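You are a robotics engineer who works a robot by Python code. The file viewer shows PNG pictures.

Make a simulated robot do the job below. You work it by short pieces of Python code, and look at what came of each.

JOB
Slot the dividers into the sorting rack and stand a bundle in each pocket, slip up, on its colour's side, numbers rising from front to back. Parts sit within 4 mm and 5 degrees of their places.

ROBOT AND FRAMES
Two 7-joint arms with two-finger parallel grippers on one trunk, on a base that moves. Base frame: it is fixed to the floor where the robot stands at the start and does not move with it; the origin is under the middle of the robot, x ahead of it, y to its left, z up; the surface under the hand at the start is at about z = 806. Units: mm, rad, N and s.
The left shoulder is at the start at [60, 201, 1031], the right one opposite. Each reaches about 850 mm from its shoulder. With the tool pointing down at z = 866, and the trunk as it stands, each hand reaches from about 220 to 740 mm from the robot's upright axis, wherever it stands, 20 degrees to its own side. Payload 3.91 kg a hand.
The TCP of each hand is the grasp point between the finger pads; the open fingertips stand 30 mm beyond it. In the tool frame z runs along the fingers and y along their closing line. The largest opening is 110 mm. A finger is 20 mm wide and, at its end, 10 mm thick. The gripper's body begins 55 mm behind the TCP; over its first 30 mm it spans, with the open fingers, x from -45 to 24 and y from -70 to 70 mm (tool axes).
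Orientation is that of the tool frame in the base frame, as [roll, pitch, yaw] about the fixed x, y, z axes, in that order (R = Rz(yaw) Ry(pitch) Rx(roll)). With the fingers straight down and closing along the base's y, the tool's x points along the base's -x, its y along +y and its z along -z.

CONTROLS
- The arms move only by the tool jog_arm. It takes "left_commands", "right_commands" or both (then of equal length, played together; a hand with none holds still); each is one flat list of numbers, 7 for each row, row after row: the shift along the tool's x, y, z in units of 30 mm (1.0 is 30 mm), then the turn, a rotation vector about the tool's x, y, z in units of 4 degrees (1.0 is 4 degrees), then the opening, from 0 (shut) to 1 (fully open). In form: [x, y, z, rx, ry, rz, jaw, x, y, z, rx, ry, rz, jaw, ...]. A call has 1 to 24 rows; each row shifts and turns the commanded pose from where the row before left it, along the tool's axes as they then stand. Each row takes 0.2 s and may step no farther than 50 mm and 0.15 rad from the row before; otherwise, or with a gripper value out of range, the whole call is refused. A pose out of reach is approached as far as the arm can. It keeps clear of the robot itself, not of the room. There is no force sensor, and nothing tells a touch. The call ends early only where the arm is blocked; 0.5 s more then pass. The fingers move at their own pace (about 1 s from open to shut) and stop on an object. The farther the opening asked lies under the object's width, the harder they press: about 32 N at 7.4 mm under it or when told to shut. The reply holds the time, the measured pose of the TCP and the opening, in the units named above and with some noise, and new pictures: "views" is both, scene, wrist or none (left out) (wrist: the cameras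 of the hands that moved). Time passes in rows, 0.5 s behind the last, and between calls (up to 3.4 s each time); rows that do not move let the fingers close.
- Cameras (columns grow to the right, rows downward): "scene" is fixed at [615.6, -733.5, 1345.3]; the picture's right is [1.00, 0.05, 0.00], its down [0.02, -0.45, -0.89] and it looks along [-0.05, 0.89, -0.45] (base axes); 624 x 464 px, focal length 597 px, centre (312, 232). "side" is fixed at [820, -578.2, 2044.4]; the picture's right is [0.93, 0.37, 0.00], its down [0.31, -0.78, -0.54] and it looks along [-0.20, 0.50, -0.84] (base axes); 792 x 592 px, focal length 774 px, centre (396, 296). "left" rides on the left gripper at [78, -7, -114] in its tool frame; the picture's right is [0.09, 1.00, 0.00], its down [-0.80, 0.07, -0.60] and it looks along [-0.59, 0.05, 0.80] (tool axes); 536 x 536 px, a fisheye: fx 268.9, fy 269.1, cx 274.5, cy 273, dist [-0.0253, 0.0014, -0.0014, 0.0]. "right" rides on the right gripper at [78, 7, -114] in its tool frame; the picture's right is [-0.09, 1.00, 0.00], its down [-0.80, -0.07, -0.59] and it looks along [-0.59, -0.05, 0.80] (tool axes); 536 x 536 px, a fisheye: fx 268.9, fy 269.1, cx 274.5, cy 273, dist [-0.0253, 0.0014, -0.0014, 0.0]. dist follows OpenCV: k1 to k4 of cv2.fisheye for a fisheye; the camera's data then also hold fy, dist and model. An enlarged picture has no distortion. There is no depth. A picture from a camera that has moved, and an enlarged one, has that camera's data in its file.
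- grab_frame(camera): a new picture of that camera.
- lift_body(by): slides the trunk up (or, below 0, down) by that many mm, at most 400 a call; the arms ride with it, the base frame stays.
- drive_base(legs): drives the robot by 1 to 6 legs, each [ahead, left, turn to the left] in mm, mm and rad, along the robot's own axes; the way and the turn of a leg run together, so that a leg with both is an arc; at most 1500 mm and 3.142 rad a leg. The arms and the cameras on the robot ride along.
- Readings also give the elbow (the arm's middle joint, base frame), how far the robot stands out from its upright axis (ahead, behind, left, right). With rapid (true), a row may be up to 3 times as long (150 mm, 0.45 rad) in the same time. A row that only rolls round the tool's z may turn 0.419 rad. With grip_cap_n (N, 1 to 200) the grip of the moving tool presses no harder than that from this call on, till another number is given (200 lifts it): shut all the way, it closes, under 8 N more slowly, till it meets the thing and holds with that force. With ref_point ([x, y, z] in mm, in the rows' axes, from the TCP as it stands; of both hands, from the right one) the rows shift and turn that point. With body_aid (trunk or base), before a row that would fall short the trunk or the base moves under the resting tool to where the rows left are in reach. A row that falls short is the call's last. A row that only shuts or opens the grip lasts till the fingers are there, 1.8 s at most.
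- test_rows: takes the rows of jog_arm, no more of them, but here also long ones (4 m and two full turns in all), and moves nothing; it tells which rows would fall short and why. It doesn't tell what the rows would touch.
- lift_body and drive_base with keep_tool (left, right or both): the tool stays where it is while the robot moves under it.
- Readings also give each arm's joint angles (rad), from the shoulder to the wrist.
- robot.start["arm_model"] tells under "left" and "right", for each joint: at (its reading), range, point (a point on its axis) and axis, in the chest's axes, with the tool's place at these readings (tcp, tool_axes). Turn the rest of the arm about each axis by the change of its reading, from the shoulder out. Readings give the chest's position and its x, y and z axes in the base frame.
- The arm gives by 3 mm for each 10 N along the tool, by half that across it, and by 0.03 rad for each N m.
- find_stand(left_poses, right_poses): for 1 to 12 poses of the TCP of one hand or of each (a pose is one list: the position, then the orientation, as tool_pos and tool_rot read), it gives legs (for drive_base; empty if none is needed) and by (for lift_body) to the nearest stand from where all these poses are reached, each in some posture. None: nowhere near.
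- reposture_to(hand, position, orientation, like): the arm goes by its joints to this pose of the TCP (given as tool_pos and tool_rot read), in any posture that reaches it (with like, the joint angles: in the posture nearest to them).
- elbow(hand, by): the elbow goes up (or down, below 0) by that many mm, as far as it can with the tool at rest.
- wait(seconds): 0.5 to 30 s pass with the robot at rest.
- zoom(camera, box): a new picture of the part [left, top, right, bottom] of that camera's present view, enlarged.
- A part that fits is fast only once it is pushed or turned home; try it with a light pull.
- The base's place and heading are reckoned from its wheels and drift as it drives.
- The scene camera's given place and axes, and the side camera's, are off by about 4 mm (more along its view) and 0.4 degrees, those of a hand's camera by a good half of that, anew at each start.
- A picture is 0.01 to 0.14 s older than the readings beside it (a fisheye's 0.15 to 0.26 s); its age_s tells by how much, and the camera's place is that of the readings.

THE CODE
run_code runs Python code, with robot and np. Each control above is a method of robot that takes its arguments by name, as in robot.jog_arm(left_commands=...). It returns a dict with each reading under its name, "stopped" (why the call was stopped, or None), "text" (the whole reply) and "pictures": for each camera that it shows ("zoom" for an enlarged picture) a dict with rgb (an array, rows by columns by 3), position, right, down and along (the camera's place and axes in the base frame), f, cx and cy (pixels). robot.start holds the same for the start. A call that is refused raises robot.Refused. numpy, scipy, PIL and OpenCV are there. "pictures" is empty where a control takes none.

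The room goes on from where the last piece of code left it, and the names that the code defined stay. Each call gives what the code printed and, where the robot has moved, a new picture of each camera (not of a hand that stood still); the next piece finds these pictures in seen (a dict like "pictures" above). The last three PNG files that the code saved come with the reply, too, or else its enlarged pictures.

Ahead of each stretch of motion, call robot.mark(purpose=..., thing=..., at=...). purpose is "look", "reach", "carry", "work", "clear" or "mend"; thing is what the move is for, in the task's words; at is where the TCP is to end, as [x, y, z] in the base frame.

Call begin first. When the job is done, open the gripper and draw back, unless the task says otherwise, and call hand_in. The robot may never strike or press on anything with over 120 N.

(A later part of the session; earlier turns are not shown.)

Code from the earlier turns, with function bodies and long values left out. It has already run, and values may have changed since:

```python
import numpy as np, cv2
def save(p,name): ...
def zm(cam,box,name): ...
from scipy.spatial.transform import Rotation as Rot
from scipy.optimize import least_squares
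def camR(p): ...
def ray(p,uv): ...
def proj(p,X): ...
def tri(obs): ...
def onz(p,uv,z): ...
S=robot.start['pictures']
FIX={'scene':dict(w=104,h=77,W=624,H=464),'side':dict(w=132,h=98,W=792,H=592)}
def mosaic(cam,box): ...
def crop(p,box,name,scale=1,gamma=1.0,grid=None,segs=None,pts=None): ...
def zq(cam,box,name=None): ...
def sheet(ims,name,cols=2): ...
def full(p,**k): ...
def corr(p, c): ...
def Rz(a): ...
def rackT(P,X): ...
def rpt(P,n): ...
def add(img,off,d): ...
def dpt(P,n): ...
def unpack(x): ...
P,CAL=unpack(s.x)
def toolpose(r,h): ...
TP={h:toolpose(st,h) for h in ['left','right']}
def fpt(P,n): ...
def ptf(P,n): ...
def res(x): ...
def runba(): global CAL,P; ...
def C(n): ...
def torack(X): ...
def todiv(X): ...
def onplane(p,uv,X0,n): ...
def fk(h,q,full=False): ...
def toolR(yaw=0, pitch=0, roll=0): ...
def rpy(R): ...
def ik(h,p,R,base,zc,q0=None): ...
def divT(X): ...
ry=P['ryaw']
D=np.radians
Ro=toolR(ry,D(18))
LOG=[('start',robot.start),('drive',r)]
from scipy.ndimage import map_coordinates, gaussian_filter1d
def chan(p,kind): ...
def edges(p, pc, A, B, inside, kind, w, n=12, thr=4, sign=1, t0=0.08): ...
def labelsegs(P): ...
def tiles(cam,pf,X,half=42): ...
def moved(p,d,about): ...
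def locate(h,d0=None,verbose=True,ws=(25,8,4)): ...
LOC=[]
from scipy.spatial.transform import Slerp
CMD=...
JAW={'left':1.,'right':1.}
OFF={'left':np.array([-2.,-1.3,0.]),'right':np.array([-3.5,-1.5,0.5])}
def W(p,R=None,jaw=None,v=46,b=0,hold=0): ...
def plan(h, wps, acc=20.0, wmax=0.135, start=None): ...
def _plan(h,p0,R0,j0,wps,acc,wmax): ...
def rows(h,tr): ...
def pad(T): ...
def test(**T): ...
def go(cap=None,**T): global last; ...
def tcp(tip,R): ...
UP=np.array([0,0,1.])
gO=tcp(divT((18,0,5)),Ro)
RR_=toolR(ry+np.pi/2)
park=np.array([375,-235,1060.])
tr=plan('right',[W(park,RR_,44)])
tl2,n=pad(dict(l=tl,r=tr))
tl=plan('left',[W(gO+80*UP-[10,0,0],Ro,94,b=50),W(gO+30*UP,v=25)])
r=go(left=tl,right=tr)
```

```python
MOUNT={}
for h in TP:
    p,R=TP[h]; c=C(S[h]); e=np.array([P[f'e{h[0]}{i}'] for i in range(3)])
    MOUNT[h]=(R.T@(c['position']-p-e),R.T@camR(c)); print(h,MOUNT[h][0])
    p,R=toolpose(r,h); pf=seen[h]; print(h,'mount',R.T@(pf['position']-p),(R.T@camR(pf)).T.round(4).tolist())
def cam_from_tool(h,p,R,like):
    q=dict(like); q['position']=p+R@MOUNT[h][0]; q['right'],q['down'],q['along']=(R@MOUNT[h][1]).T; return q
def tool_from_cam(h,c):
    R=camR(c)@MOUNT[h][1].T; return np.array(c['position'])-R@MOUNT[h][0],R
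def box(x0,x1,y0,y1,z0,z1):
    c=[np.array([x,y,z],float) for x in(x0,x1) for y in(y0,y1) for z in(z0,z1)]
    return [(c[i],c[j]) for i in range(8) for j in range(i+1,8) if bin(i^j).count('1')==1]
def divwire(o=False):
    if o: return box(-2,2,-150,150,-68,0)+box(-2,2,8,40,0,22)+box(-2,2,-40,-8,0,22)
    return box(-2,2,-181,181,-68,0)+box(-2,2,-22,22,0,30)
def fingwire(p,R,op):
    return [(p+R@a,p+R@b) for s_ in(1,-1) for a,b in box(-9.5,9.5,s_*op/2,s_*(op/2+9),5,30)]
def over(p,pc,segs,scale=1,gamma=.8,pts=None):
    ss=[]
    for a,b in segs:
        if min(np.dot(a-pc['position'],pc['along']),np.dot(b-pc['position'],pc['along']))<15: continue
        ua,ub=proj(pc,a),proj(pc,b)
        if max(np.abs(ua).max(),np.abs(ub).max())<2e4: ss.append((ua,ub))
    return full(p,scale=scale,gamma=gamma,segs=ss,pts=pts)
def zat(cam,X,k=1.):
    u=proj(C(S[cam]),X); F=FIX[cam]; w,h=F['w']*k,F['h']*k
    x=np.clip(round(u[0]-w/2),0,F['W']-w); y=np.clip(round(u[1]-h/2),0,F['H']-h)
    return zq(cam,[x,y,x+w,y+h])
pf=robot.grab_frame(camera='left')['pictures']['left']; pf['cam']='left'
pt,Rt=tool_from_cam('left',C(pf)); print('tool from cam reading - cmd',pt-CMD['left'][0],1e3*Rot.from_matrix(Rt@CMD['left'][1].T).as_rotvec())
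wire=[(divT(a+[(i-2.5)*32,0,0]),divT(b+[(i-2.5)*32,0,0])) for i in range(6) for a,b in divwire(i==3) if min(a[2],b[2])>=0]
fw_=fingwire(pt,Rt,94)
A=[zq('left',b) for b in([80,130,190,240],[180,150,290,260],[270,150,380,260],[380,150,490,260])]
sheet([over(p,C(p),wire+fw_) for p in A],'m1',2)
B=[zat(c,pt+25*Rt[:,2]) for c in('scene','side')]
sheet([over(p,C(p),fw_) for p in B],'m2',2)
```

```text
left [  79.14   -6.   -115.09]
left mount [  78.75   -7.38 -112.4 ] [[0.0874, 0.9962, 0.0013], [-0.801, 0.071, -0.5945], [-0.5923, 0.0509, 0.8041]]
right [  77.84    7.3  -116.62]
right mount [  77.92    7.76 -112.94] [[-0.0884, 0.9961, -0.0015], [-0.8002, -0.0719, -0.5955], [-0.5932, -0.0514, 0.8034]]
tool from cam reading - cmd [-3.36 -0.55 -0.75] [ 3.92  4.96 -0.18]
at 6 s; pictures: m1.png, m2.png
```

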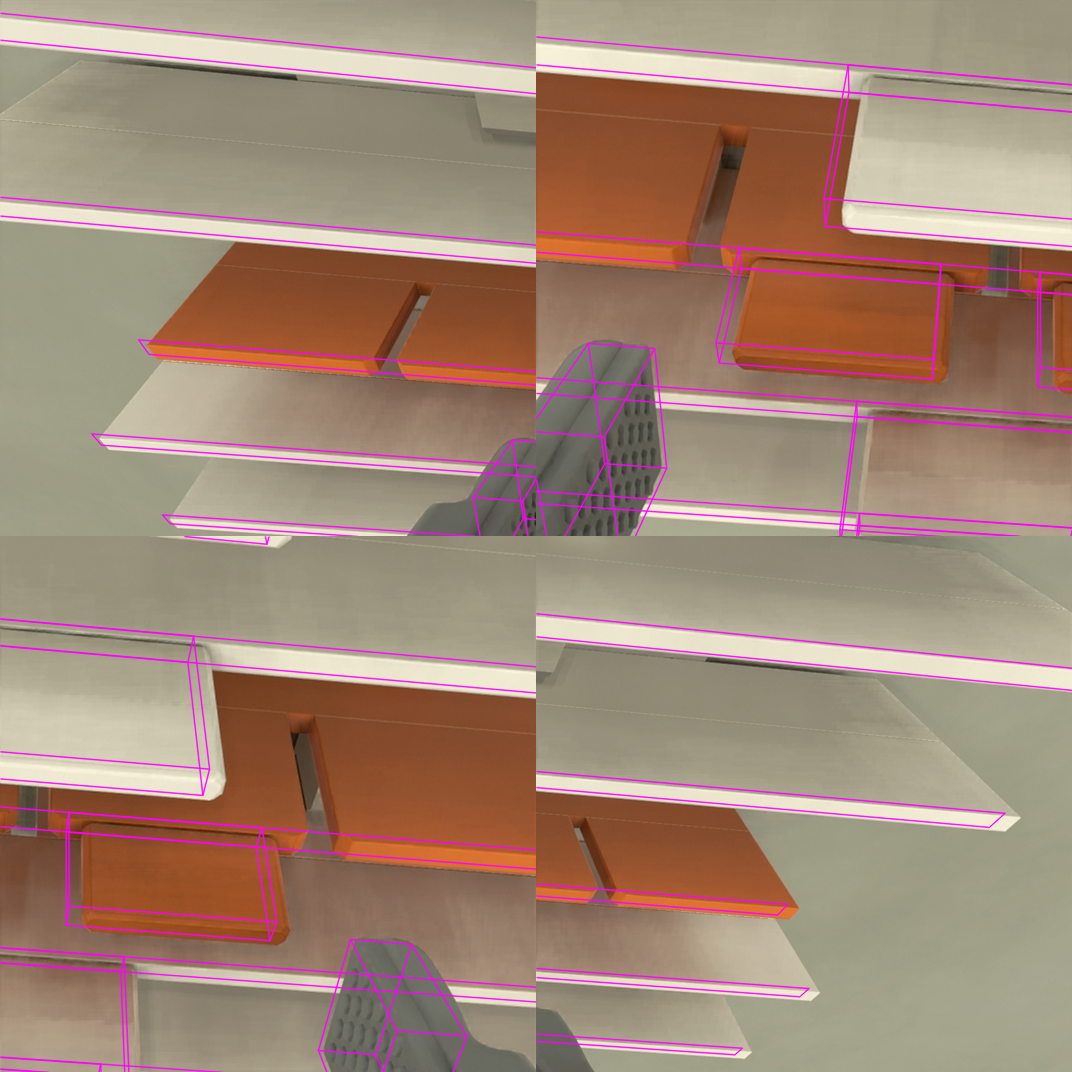

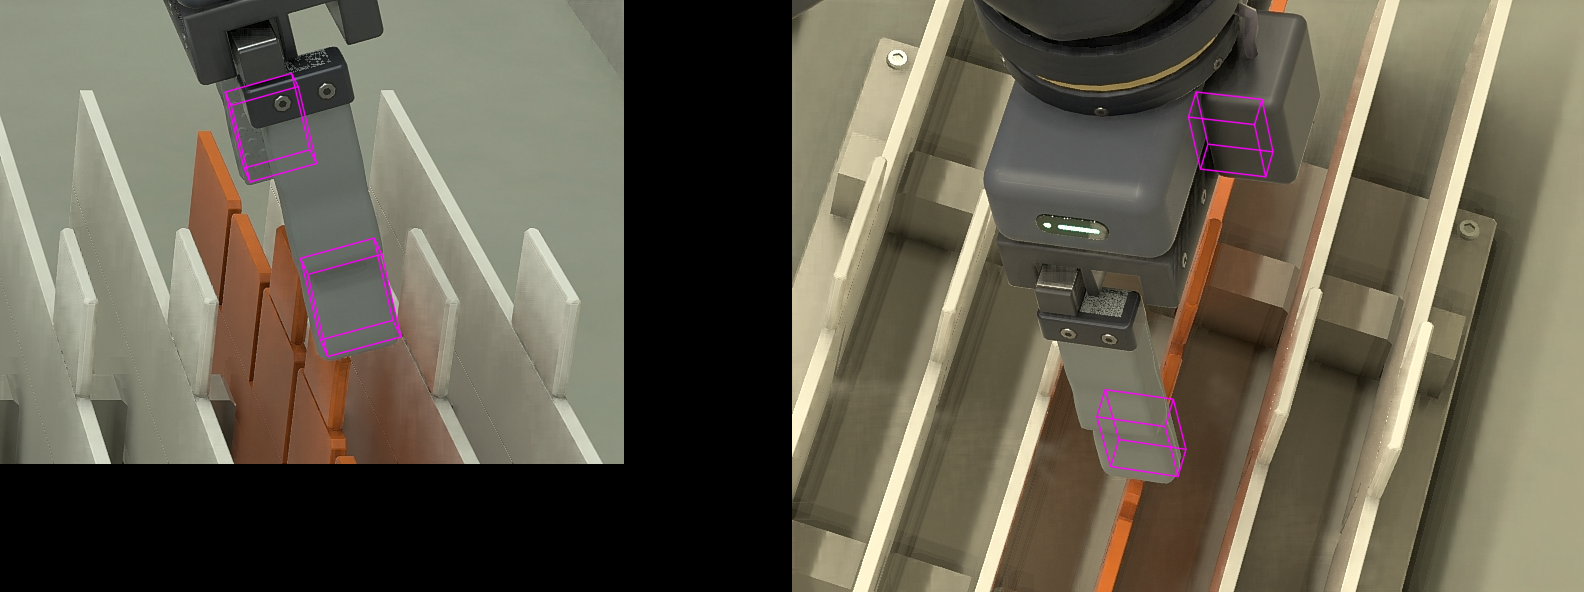

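```python
def fitcam(T,segs,c0,d=None,ws=(22,8,4),pri=np.r_[3,3,3,.006,.006,.006],thr=4):
    d=np.zeros(6) if d is None else d; Cs=[C(p) for p in T]
    for w in ws:
        E=[]
        for k,p in enumerate(T):
            pc=moved(Cs[k],d,c0)
            for A_,B_,ins,kind,n,sg in segs:
                for t,u,nv in edges(p,pc,A_,B_,ins,kind,w,n,thr=thr,sign=sg,t0=.08 if n>3 else .3): E.append((k,A_+(B_-A_)*t,u,nv))
        K,X,U,N=[np.array([e[i] for e in E]) for i in range(4)]
        def f(d):
            r=np.zeros(len(E))
            for k in range(len(T)):
                m=K==k
                if m.any(): r[m]=((proj(moved(Cs[k],d,c0),X[m])-U[m])*N[m]).sum(1)
            return np.r_[r,d/pri]
        s=least_squares(f,d,loss='soft_l1' if w>10 else 'cauchy',f_scale=1.,x_scale=np.r_[1,1,1,.003,.003,.003]); d=s.x
    sd=np.sqrt(np.diag(np.linalg.inv(s.jac.T@s.jac)))
    print('shift',d[:3],'mrad',d[3:]*1e3,'sd',sd[:3],sd[3:]*1e3,'n',len(E),'med',np.median(np.abs(s.fun[:-6])).round(2))
    return d
def standsegs(ids):
    L=[]; Rd=Rz(P['dyaw'])
    for i in ids:
        x=(i-2.5)*32; l=150 if i==3 else 181; kind='o' if i==3 else 'l'
        for sy in(1,-1):
            if i!=3: L.append((divT((x-2,sy*60,0)),divT((x-2,sy*l,0)),Rd@[1,0,0],'l',12,1))
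            L.append((divT((x+2,sy*60,0)),divT((x+2,sy*l,0)),Rd@[-1,0,0],kind,12,1))
            L.append((divT((x-2,sy*l,0)),divT((x+2,sy*l,0)),Rd@[0,-sy,0],kind,2,1))
            L.append((divT((x-2,sy*l,-1)),divT((x-2,sy*l,-20)),Rd@[0,-sy,0],kind,6,1))
    return L
c0=np.array(C(pf)['position'])
d=fitcam(A,standsegs(range(6)),c0,np.r_[-.8,-1.6,0,0,0,0])
pt,Rt=tool_from_cam('left',moved(C(pf),d,c0)); print('true - cmd',pt-CMD['left'][0],1e3*Rot.from_matrix(Rt@CMD['left'][1].T).as_rotvec())
print('tip in stand frame',todiv(pt+30*Rt[:,2]))
sheet([over(p,moved(C(p),d,c0),wire+fingwire(pt,Rt,94)) for p in A],'m1',2)
sheet([over(p,C(p),fingwire(pt,Rt,94)) for p in B],'m2',2)
```

```text
shift [-0.03 -1.78 -1.69] mrad [-2.01 -1.24 -2.03] sd [0.11 0.25 0.13] [0.64 0.86 0.41] n 217 med 0.13
true - cmd [-3.26 -2.73 -2.32] [ 1.92  3.72 -2.22]
tip in stand frame [16.59 -1.35 32.65]
at 6 s; pictures: m1.png, m2.png
```

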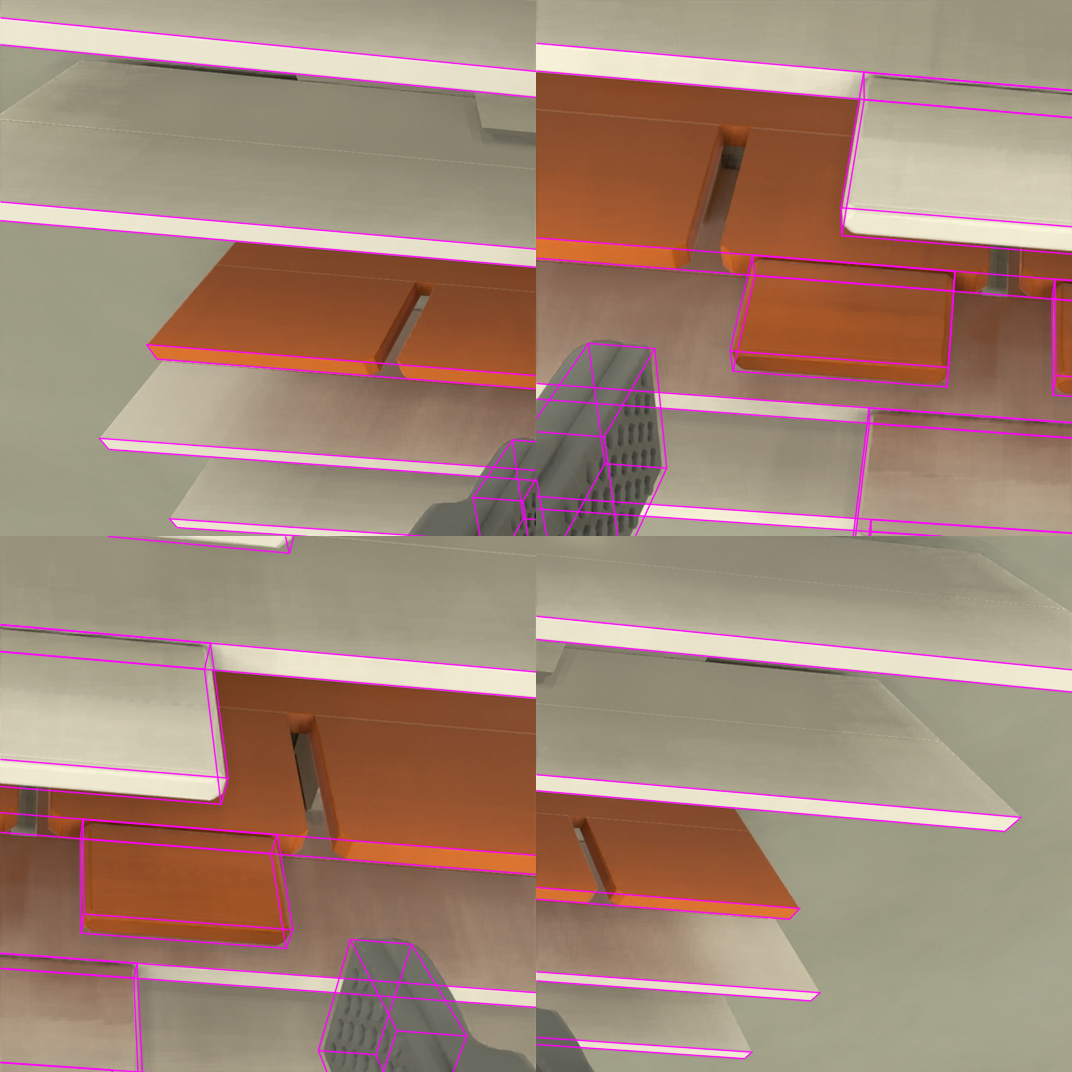

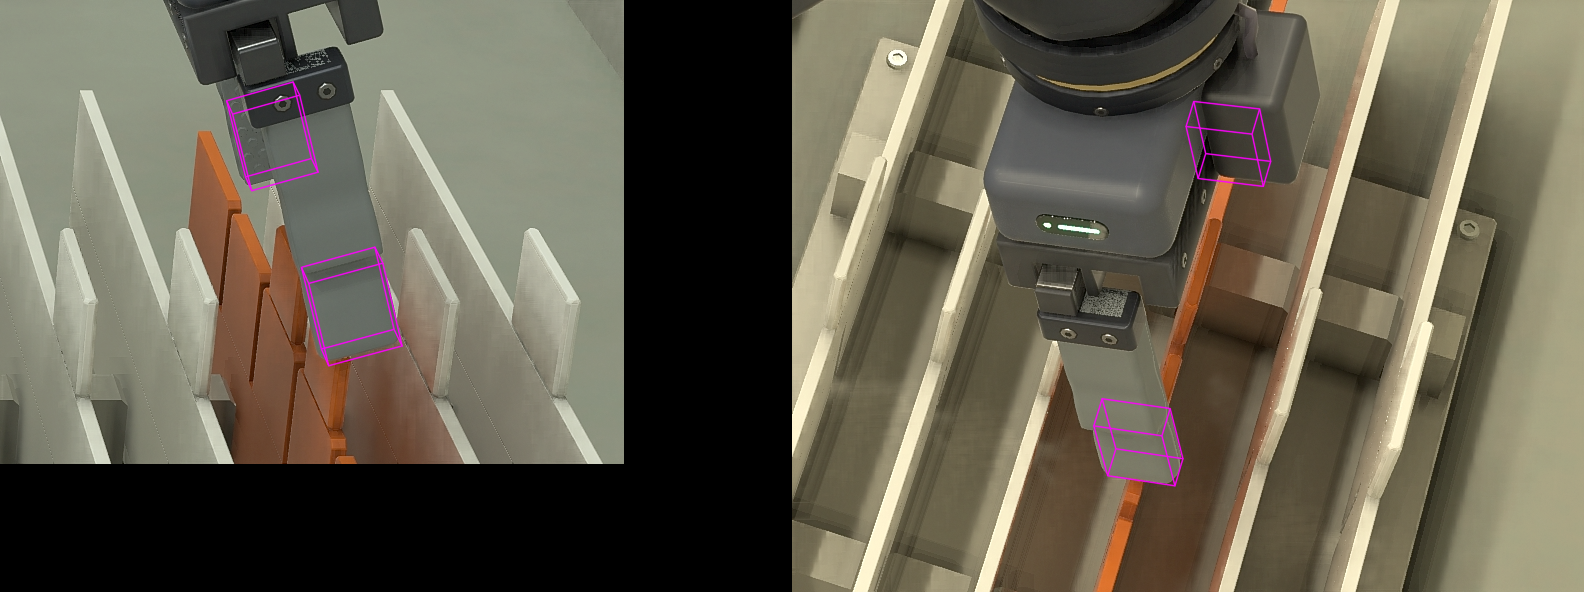

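```python
MOUNT['left']=(np.array([78.2,-6.0,-113.6]),MOUNT['left'][1])
MOUNT['right']=(np.array([76.9,7.3,-115.2]),MOUNT['right'][1])
pt,Rt=tool_from_cam('left',moved(C(pf),d,c0))
ODO={'left':pt-toolpose(last,'left')[0]}; print('true-read',ODO)
CMD['left']=[pt.copy(),Rt.copy()]; OFF['left']=np.zeros(3)
CMD['right']=list(toolpose(last,'right')); OFF['right']=np.array([-1.,-2.,-1.])
robot.mark(purpose='reach',thing='long orange divider',at=gO.tolist())
tl=plan('left',[W(gO,Ro,88,v=20,hold=[88,80,70,70,70])],acc=10)
r=go(left=tl)
```

```text
true-read {'left': array([-1.94, -2.86, -1.67])}
left 9 rows; t 8.5 read-cmd [2.53 1.78 0.29] mrad [-2.53  2.08 -2.71] open 79.2 q [-0.26  1.15  0.02  0.81 -0.51  1.02  0.47] chest z 1031.2
at 9 s; pictures: scene, left, side
```

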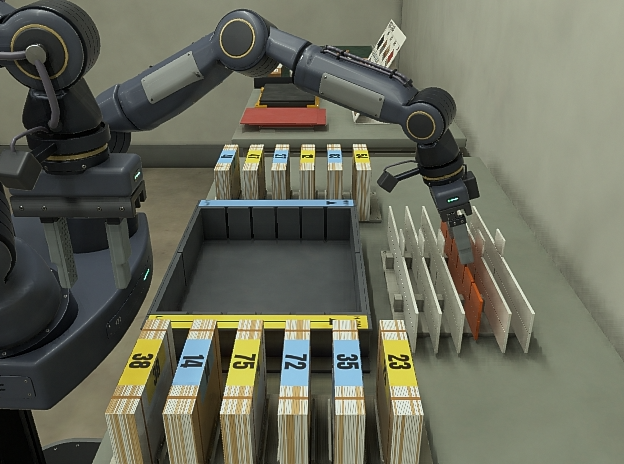

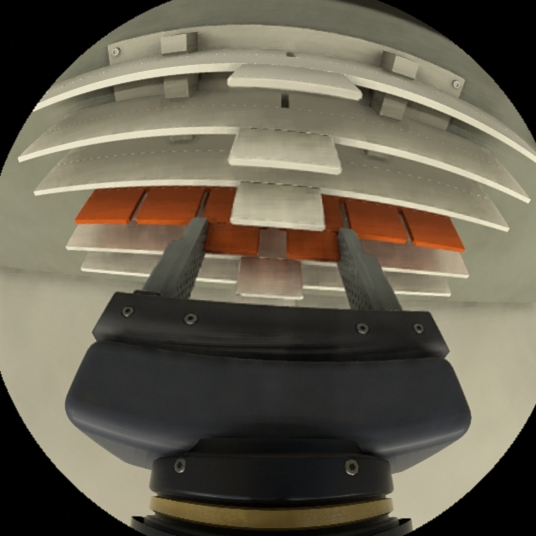

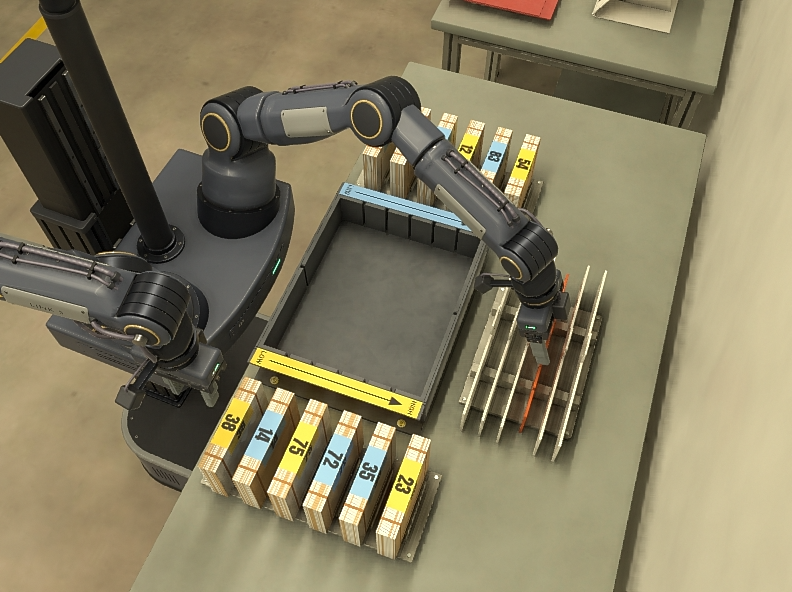

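```python
def grip_of(X,Rd,h='left'): return (Rd.T@(CMD[h][0]+OFF[h]-X),Rd.T@CMD[h][1])
def hold_at(G,X,Rd): return X+Rd@G[0],Rd@G[1]
G=grip_of(divT((16,0,0)),Rz(P['dyaw']))
Rsp=Rz(ry-np.pi/2)
pH,RH=hold_at(G,rackT(P,(0,0,80)),Rsp)
tl=plan('left',[W(gO+35*UP,v=22),W(gO+138*UP,b=28),W(pH+28*UP,RH,b=25),W(pH,v=20)])
test(left=tl)
robot.mark(purpose='carry',thing='long orange divider',at=(pH-82*UP).tolist())
r=go(left=tl)
```

```text
21 rows: every row is in reach
left 21 rows; t 13.1 read-cmd [ 2.9   1.26 -0.42] mrad [-3.89  1.39 -2.49] open 79.2 q [ 0.1   0.39  0.56  1.93 -0.3   0.9  -0.92] chest z 1031.2
at 13 s; pictures: scene, left, side
```

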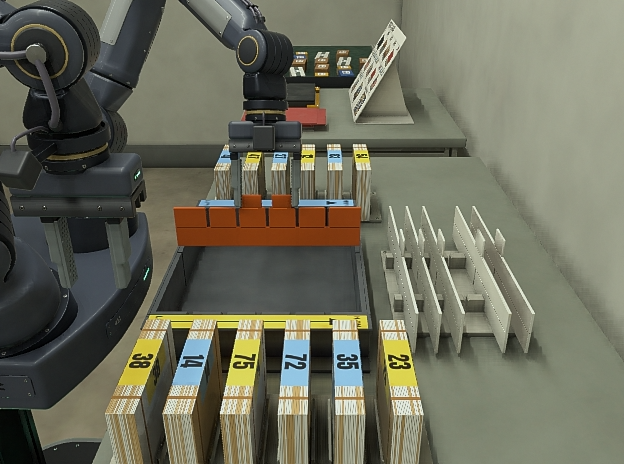

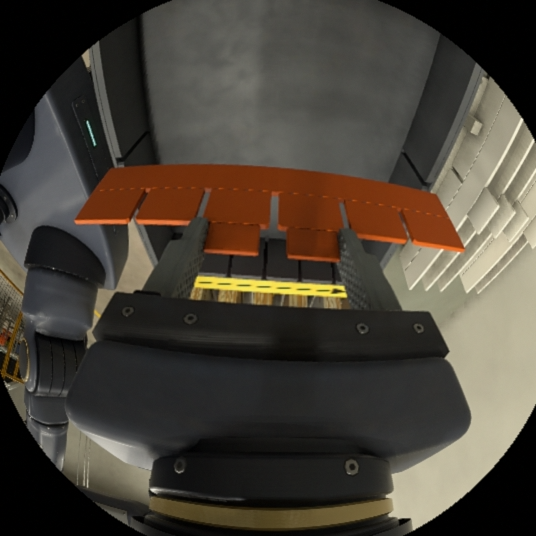

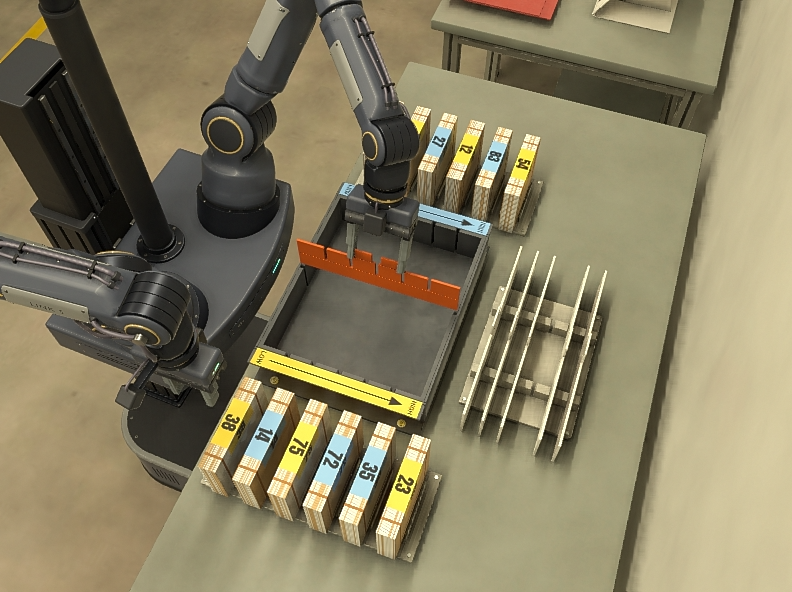

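```python
def boxedges(lo,hi,camloc,inner=False,ymin=0):
    # silhouette (and, if asked, inner) edges of a box, seen from camloc (object frame)
    L=[]; lo=np.array(lo,float);hi=np.array(hi,float)
    for ax in range(3):
        a,b=[k for k in range(3) if k!=ax]
        for sa in(-1,1):
            for sb in(-1,1):
                A_=np.zeros(3);A_[a]=hi[a] if sa>0 else lo[a];A_[b]=hi[b] if sb>0 else lo[b];B_=A_.copy();A_[ax]=lo[ax];B_[ax]=hi[ax]
                fa=sa*(camloc[a]-A_[a])>0; fb=sb*(camloc[b]-A_[b])>0
                if not(fa or fb) or (fa and fb and not inner): continue
                ins=np.zeros(3); ins[a]=-sa; ins[b]=-sb
                parts=[(A_,B_)]
                if ax==1 and ymin>0:
                    A2=A_.copy();A2[1]=-ymin;B2=A_.copy();B2[1]=ymin; parts=[(A_,A2),(B2,B_)]
                for u,v in parts: L.append((u,v,ins,fa and fb))
    return L
def fitobj(T,X,Rd,lo,hi,kind,sign=1,ws=(10,5,3),inner=False,ymin=0,pri=np.r_[3,3,3,.02,.02,.02],thr=3,Cs=None,verbose=True):
    Cs=Cs or [C(p) for p in T]; d=np.zeros(6)
    pose=lambda d:(X+d[:3],Rot.from_rotvec(d[3:]).as_matrix()@Rd)
    for w in ws:
        Xc,Rc=pose(d); E=[]
        for k,p in enumerate(T):
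            for A_,B_,ins,inn in boxedges(lo,hi,Rc.T@(Cs[k]['position']-Xc),inner,ymin):
                ln=np.linalg.norm(B_-A_); n=int(np.clip(ln/5,2,25))
                for t,u,nv in edges(p,Cs[k],Xc+Rc@A_,Xc+Rc@B_,Rc@ins,kind,w,n,thr=thr,sign=0 if inn else sign,t0=.06 if n>3 else .35): E.append((k,A_+(B_-A_)*t,u,nv))
        K,Y,U,N=[np.array([e[i] for e in E]) for i in range(4)]
        def f(d):
            Xc,Rc=pose(d); r=np.zeros(len(E)); Yw=Y@Rc.T+Xc
            for k in range(len(T)):
                m=K==k
                if m.any(): r[m]=((proj(Cs[k],Yw[m])-U[m])*N[m]).sum(1)
            return np.r_[r,d/pri]
        s=least_squares(f,d,loss='soft_l1' if w>6 else 'cauchy',f_scale=.8,x_scale=np.r_[1,1,1,.005,.005,.005]); d=s.x
    sd=np.sqrt(np.diag(np.linalg.inv(s.jac.T@s.jac)))
    if verbose: print('sd',sd[:3],sd[3:]*1e3,'n',np.bincount(K),'med',np.median(np.abs(s.fun[:-6])).round(2))
    return pose(d)
def rackwire():
    L=[]
    for k in range(-2,3):
        for s_ in(1,-1): L+=[(a,b) for a,b in box(48*k-2.4,48*k+2.4,s_*175,s_*182,0,-2) if a[2]==b[2]==-2]
    for s_ in(1,-1): L+=[(a,b) for a,b in box(s_*144,s_*151,-2.4,2.4,0,-2) if a[2]==b[2]==-2]
    return [(rackT(P,a),rackT(P,b)) for a,b in L]
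def report(X,Rd,Rnom,l):
    print('top centre (rack)',torack(X),'turn mrad (rack axes)',1e3*Rz(ry).T@Rot.from_matrix(Rd@Rnom.T).as_rotvec(),'bottom ends',torack(X+Rd@[0,l,-68]),torack(X+Rd@[0,-l,-68]))
def showdiv(T,X,Rd,o,name='n1',wire=True):
    w=[(X+Rd@a,X+Rd@b) for a,b in divwire(o)]+rackwire()
    sheet([over(p,C(p),w if wire else []) for p in T],name,2)
X0=rackT(P,(0,0,80))
T=[zat(c,X0+Rsp@[0,s_*120,-45]) for c in('scene','side') for s_ in(-1,1)]
Xm,Rm=fitobj(T,X0,Rsp,(-2,-150,-68),(2,150,0),'o',ymin=55)
report(Xm,Rm,Rsp,150); showdiv(T,Xm,Rm,True)
```

```text
sd [0.05 0.08 0.06] [1.13 0.5  0.55] n [51 51 52 52] med 0.09
top centre (rack) [ 0.8   0.5  80.11] turn mrad (rack axes) [-2.92 -1.21  0.11] bottom ends [150.88   0.32  12.29] [-149.12    0.29   11.92]
at 13 s; pictures: n1.png
```

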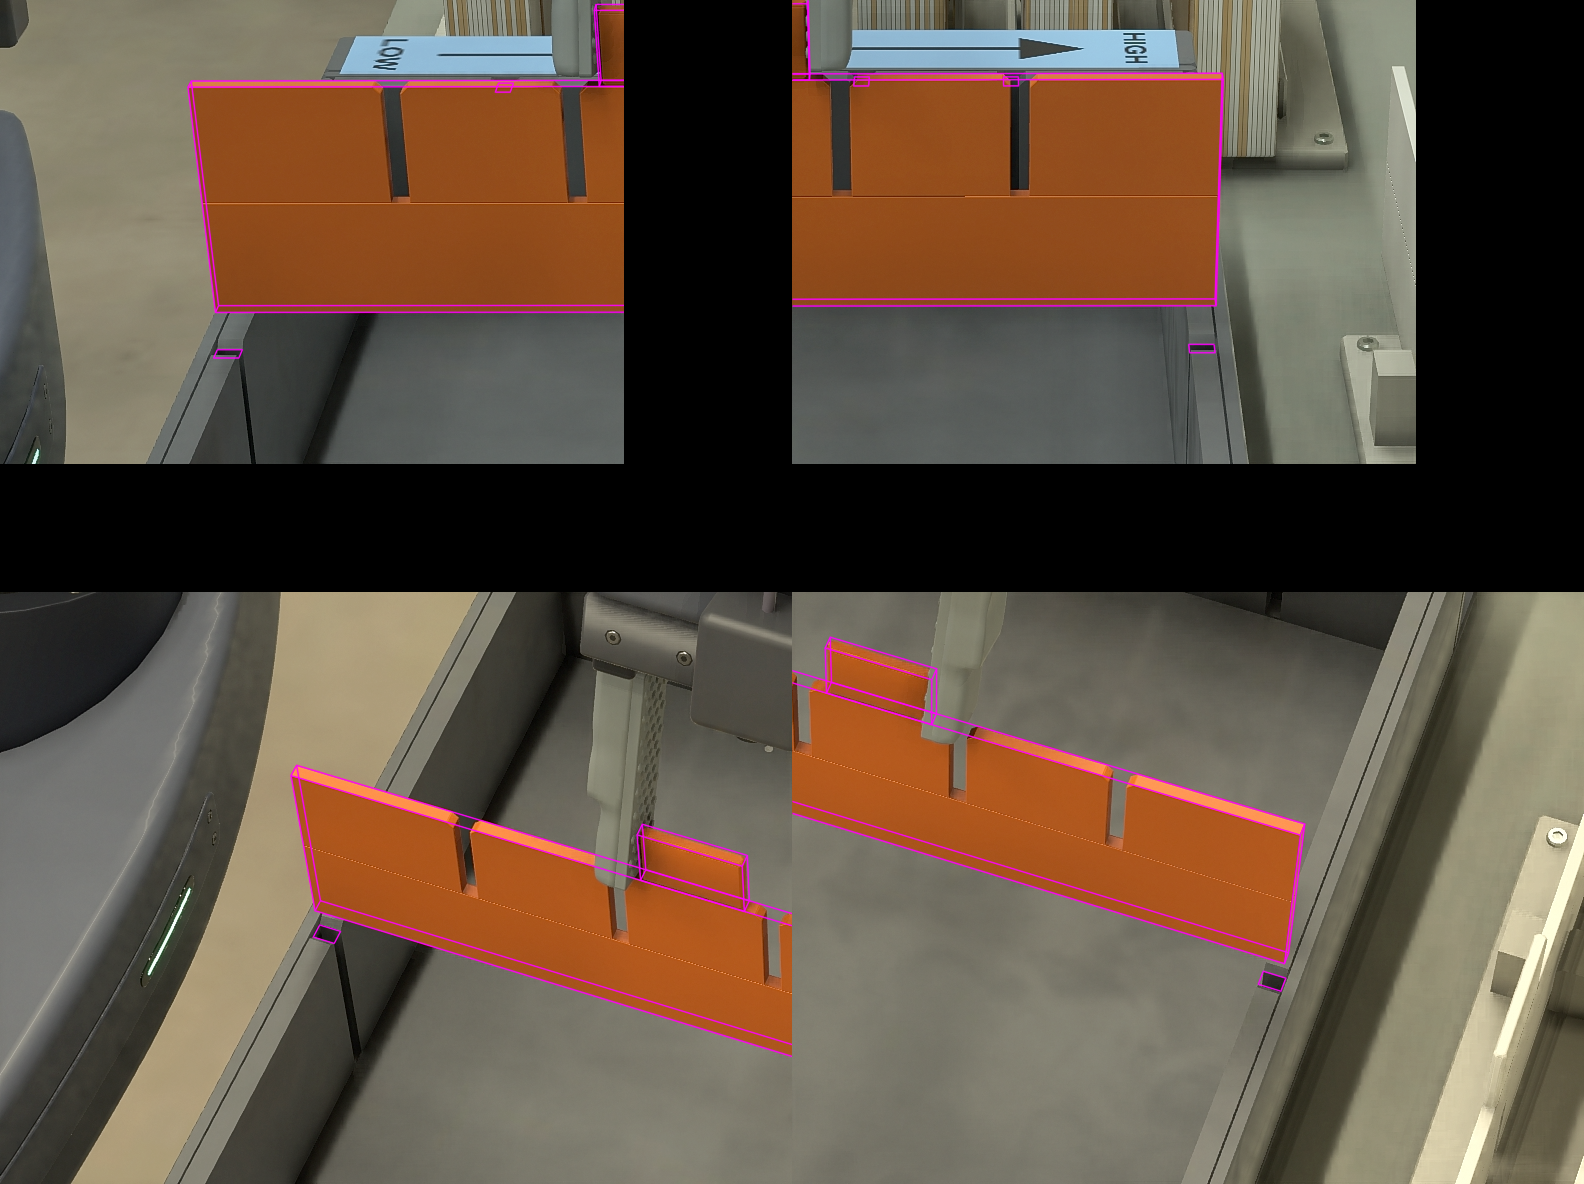

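```python
G=grip_of(Xm,Rm)
at=lambda z,x=0.15:hold_at(G,rackT(P,(x,0,z)),Rsp)
robot.mark(purpose='carry',thing='long orange divider',at=at(-1.6)[0].tolist())
tl=plan('left',[W(*at(72),v=5),W(*at(59),v=4)],acc=5)
r=go(left=tl)
X0=rackT(P,(0,0,59))
T=[zat(c,X0+Rsp@[0,s_*120,-45]) for c in('scene','side') for s_ in(-1,1)]
Xm,Rm=fitobj(T,X0,Rsp,(-2,-150,-68),(2,150,0),'o',ymin=55)
report(Xm,Rm,Rsp,150); showdiv(T,Xm,Rm,True,wire=False)
```

```text
left 6 rows; t 14.8 read-cmd [2.08 1.08 0.97] mrad [-6.8   1.03  0.31] open 79.2 q [ 0.09  0.42  0.54  1.96 -0.33  0.84 -0.91] chest z 1029.5
sd [0.05 0.08 0.06] [1.13 0.53 0.57] n [50 50 53 50] med 0.08
top centre (rack) [-0.07  0.65 60.37] turn mrad (rack axes) [-3.42 -1.15 -0.18] bottom ends [150.01   0.39  -7.46] [-149.99    0.44   -7.8 ]
at 15 s; pictures: scene, left, side, n1.png
```

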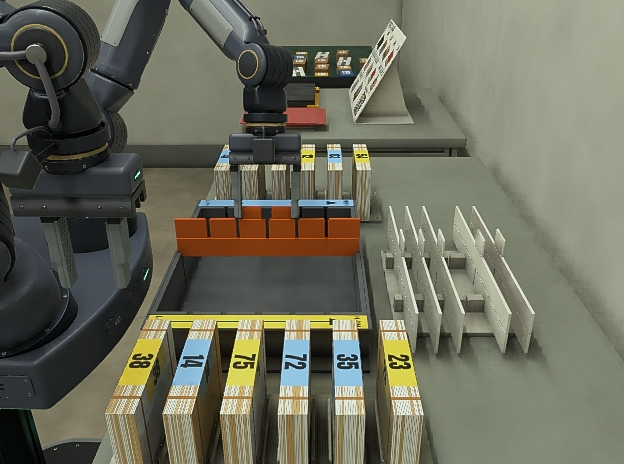

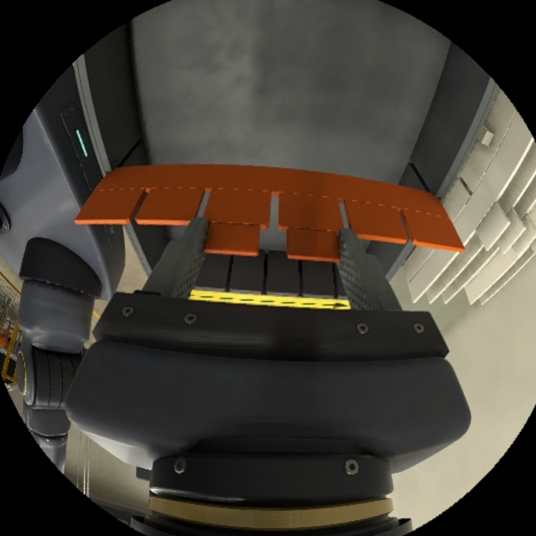

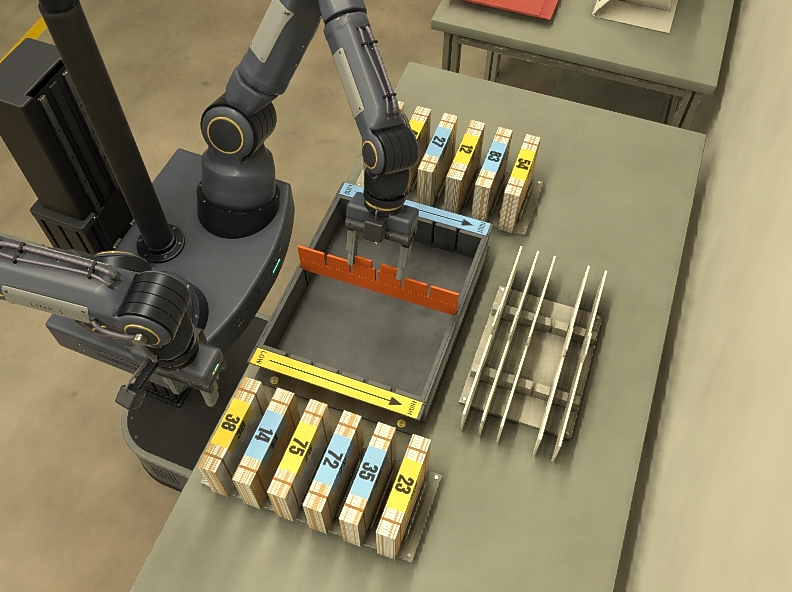

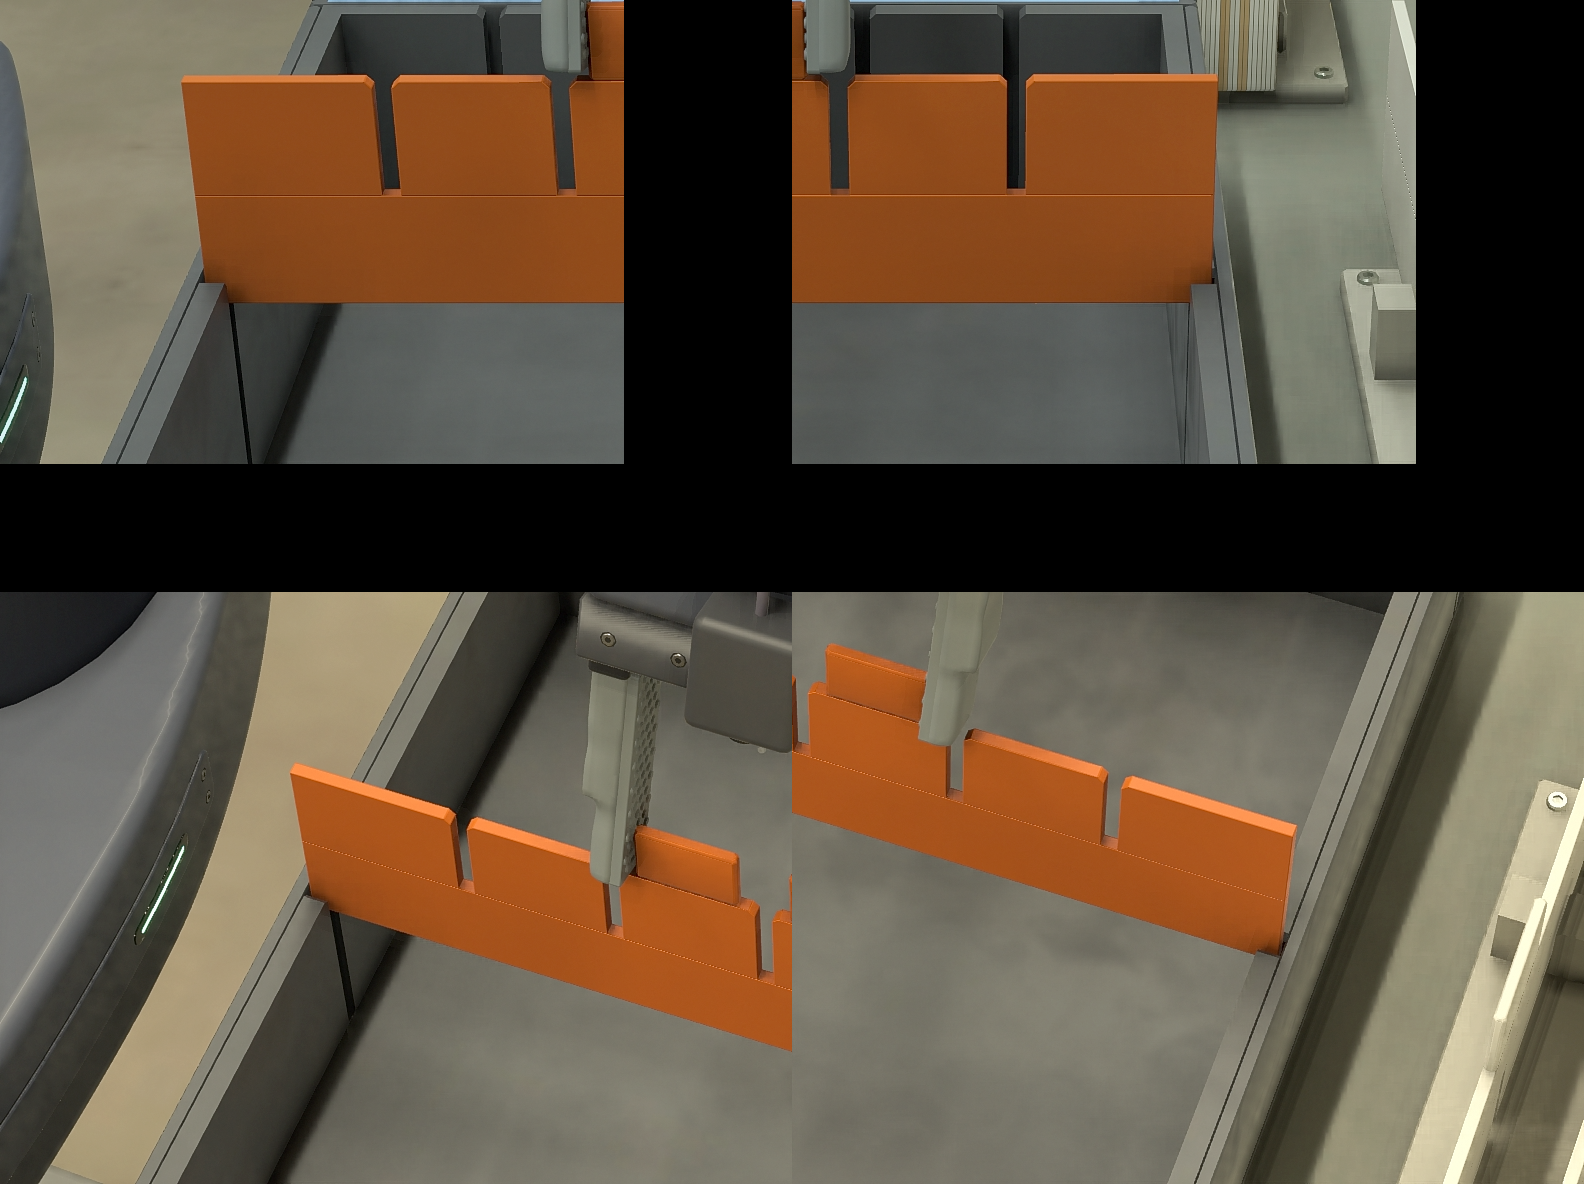

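```python
robot.mark(purpose='work',thing='long orange divider',at=at(-1.6)[0].tolist())
tl=plan('left',[W(*at(6),v=14),W(*at(-5.5),v=5)],acc=8)
r=go(left=tl)
X0=rackT(P,(0,0,-1))
T=[zat(c,X0+Rsp@[0,s_*90,-25]) for c in('scene','side') for s_ in(-1,1)]
Xm,Rm=fitobj(T,X0,Rsp,(-2,-150,-68),(2,150,0),'o',ymin=55)
report(Xm,Rm,Rsp,150); showdiv(T,Xm,Rm,True,wire=False)
```

```text
left 8 rows; t 16.6 read-cmd [2.38 2.48 5.07] mrad [-9.77 -0.   -2.38] open 79.2 q [ 0.08  0.55  0.45  2.02 -0.43  0.66 -0.88] chest z 1031.3
sd [0.15 0.09 0.07] [1.14 0.68 0.72] n [37 41 37 36] med 0.06
top centre (rack) [-0.97 -0.31 -0.88] turn mrad (rack axes) [-3.86 -0.47 -1.23] bottom ends [149.07  -0.75 -68.81] [-150.93   -0.39  -68.95]
at 17 s; pictures: scene, left, side, n1.png
```

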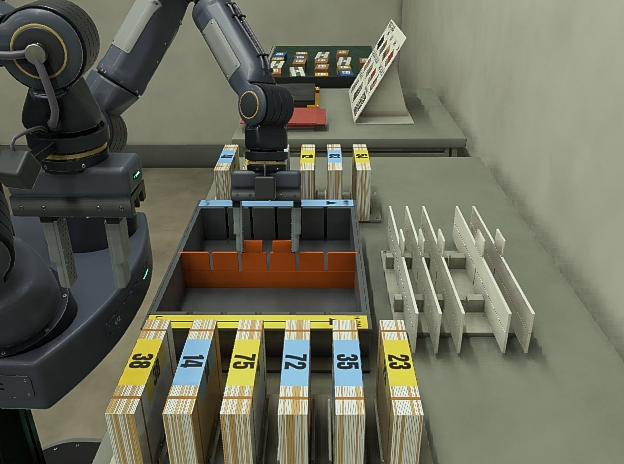

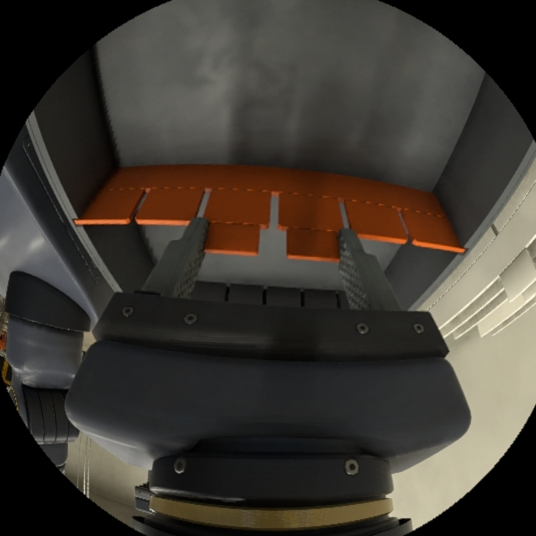

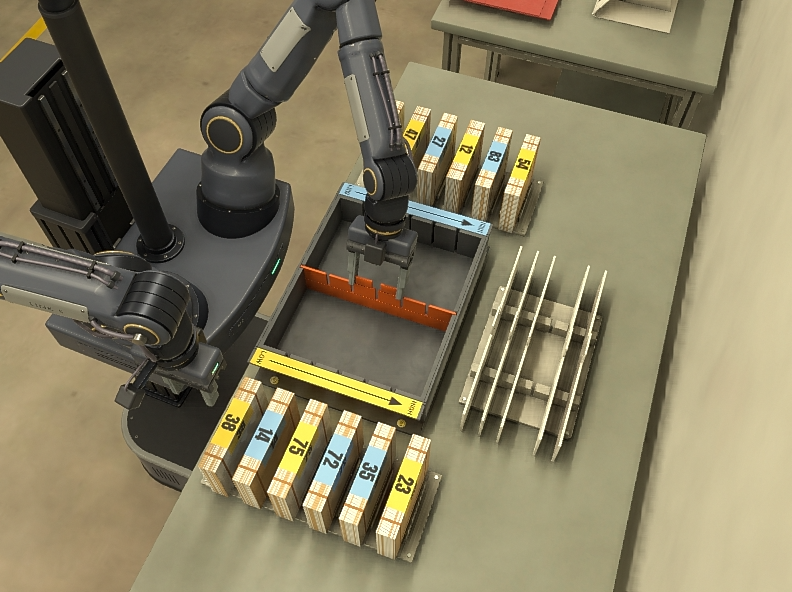

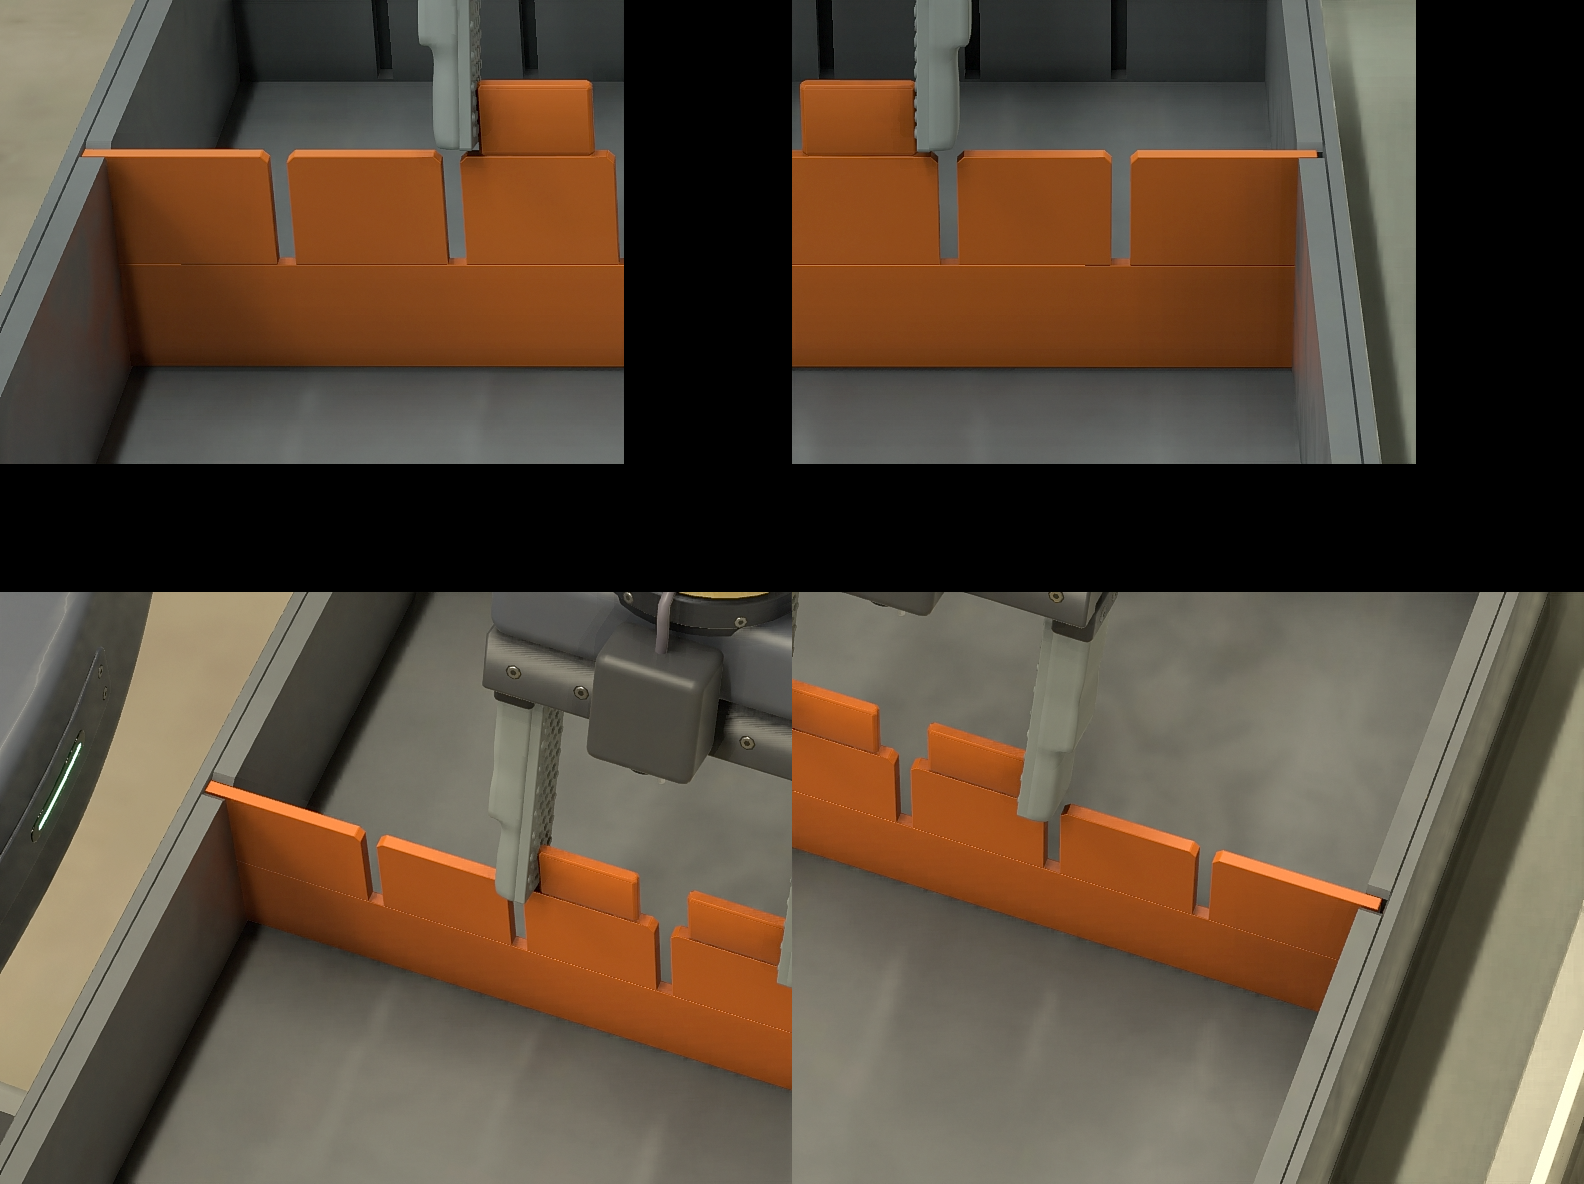

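```python
robot.mark(purpose='work',thing='long orange divider',at=at(2)[0].tolist())
tl=plan('left',[W(*at(2.5,0.9),v=4)],acc=5)
r=go(left=tl)
X0=rackT(P,(0,0,0.5))
T=[zat(c,X0+Rsp@[0,s_*90,-25]) for c in('scene','side') for s_ in(-1,1)]
Xm,Rm=fitobj(T,X0,Rsp,(-2,-150,-68),(2,150,0),'o',ymin=55,ws=(14,6,3))
report(Xm,Rm,Rsp,150); showdiv(T,Xm,Rm,True,wire=False)
```

```text
left 3 rows; t 17.4 read-cmd [1.53 0.45 0.87] mrad [-5.74 -0.84  0.93] open 79.2 q [ 0.08  0.54  0.46  2.02 -0.43  0.68 -0.87] chest z 1030.2
sd [0.13 0.09 0.07] [1.14 0.68 0.71] n [38 42 40 37] med 0.06
top centre (rack) [0.3  0.21 2.11] turn mrad (rack axes) [-1.78 -0.43  0.22] bottom ends [150.33   0.12 -65.83] [-149.67    0.05  -65.95]
at 17 s; pictures: scene, left, side, n1.png
```

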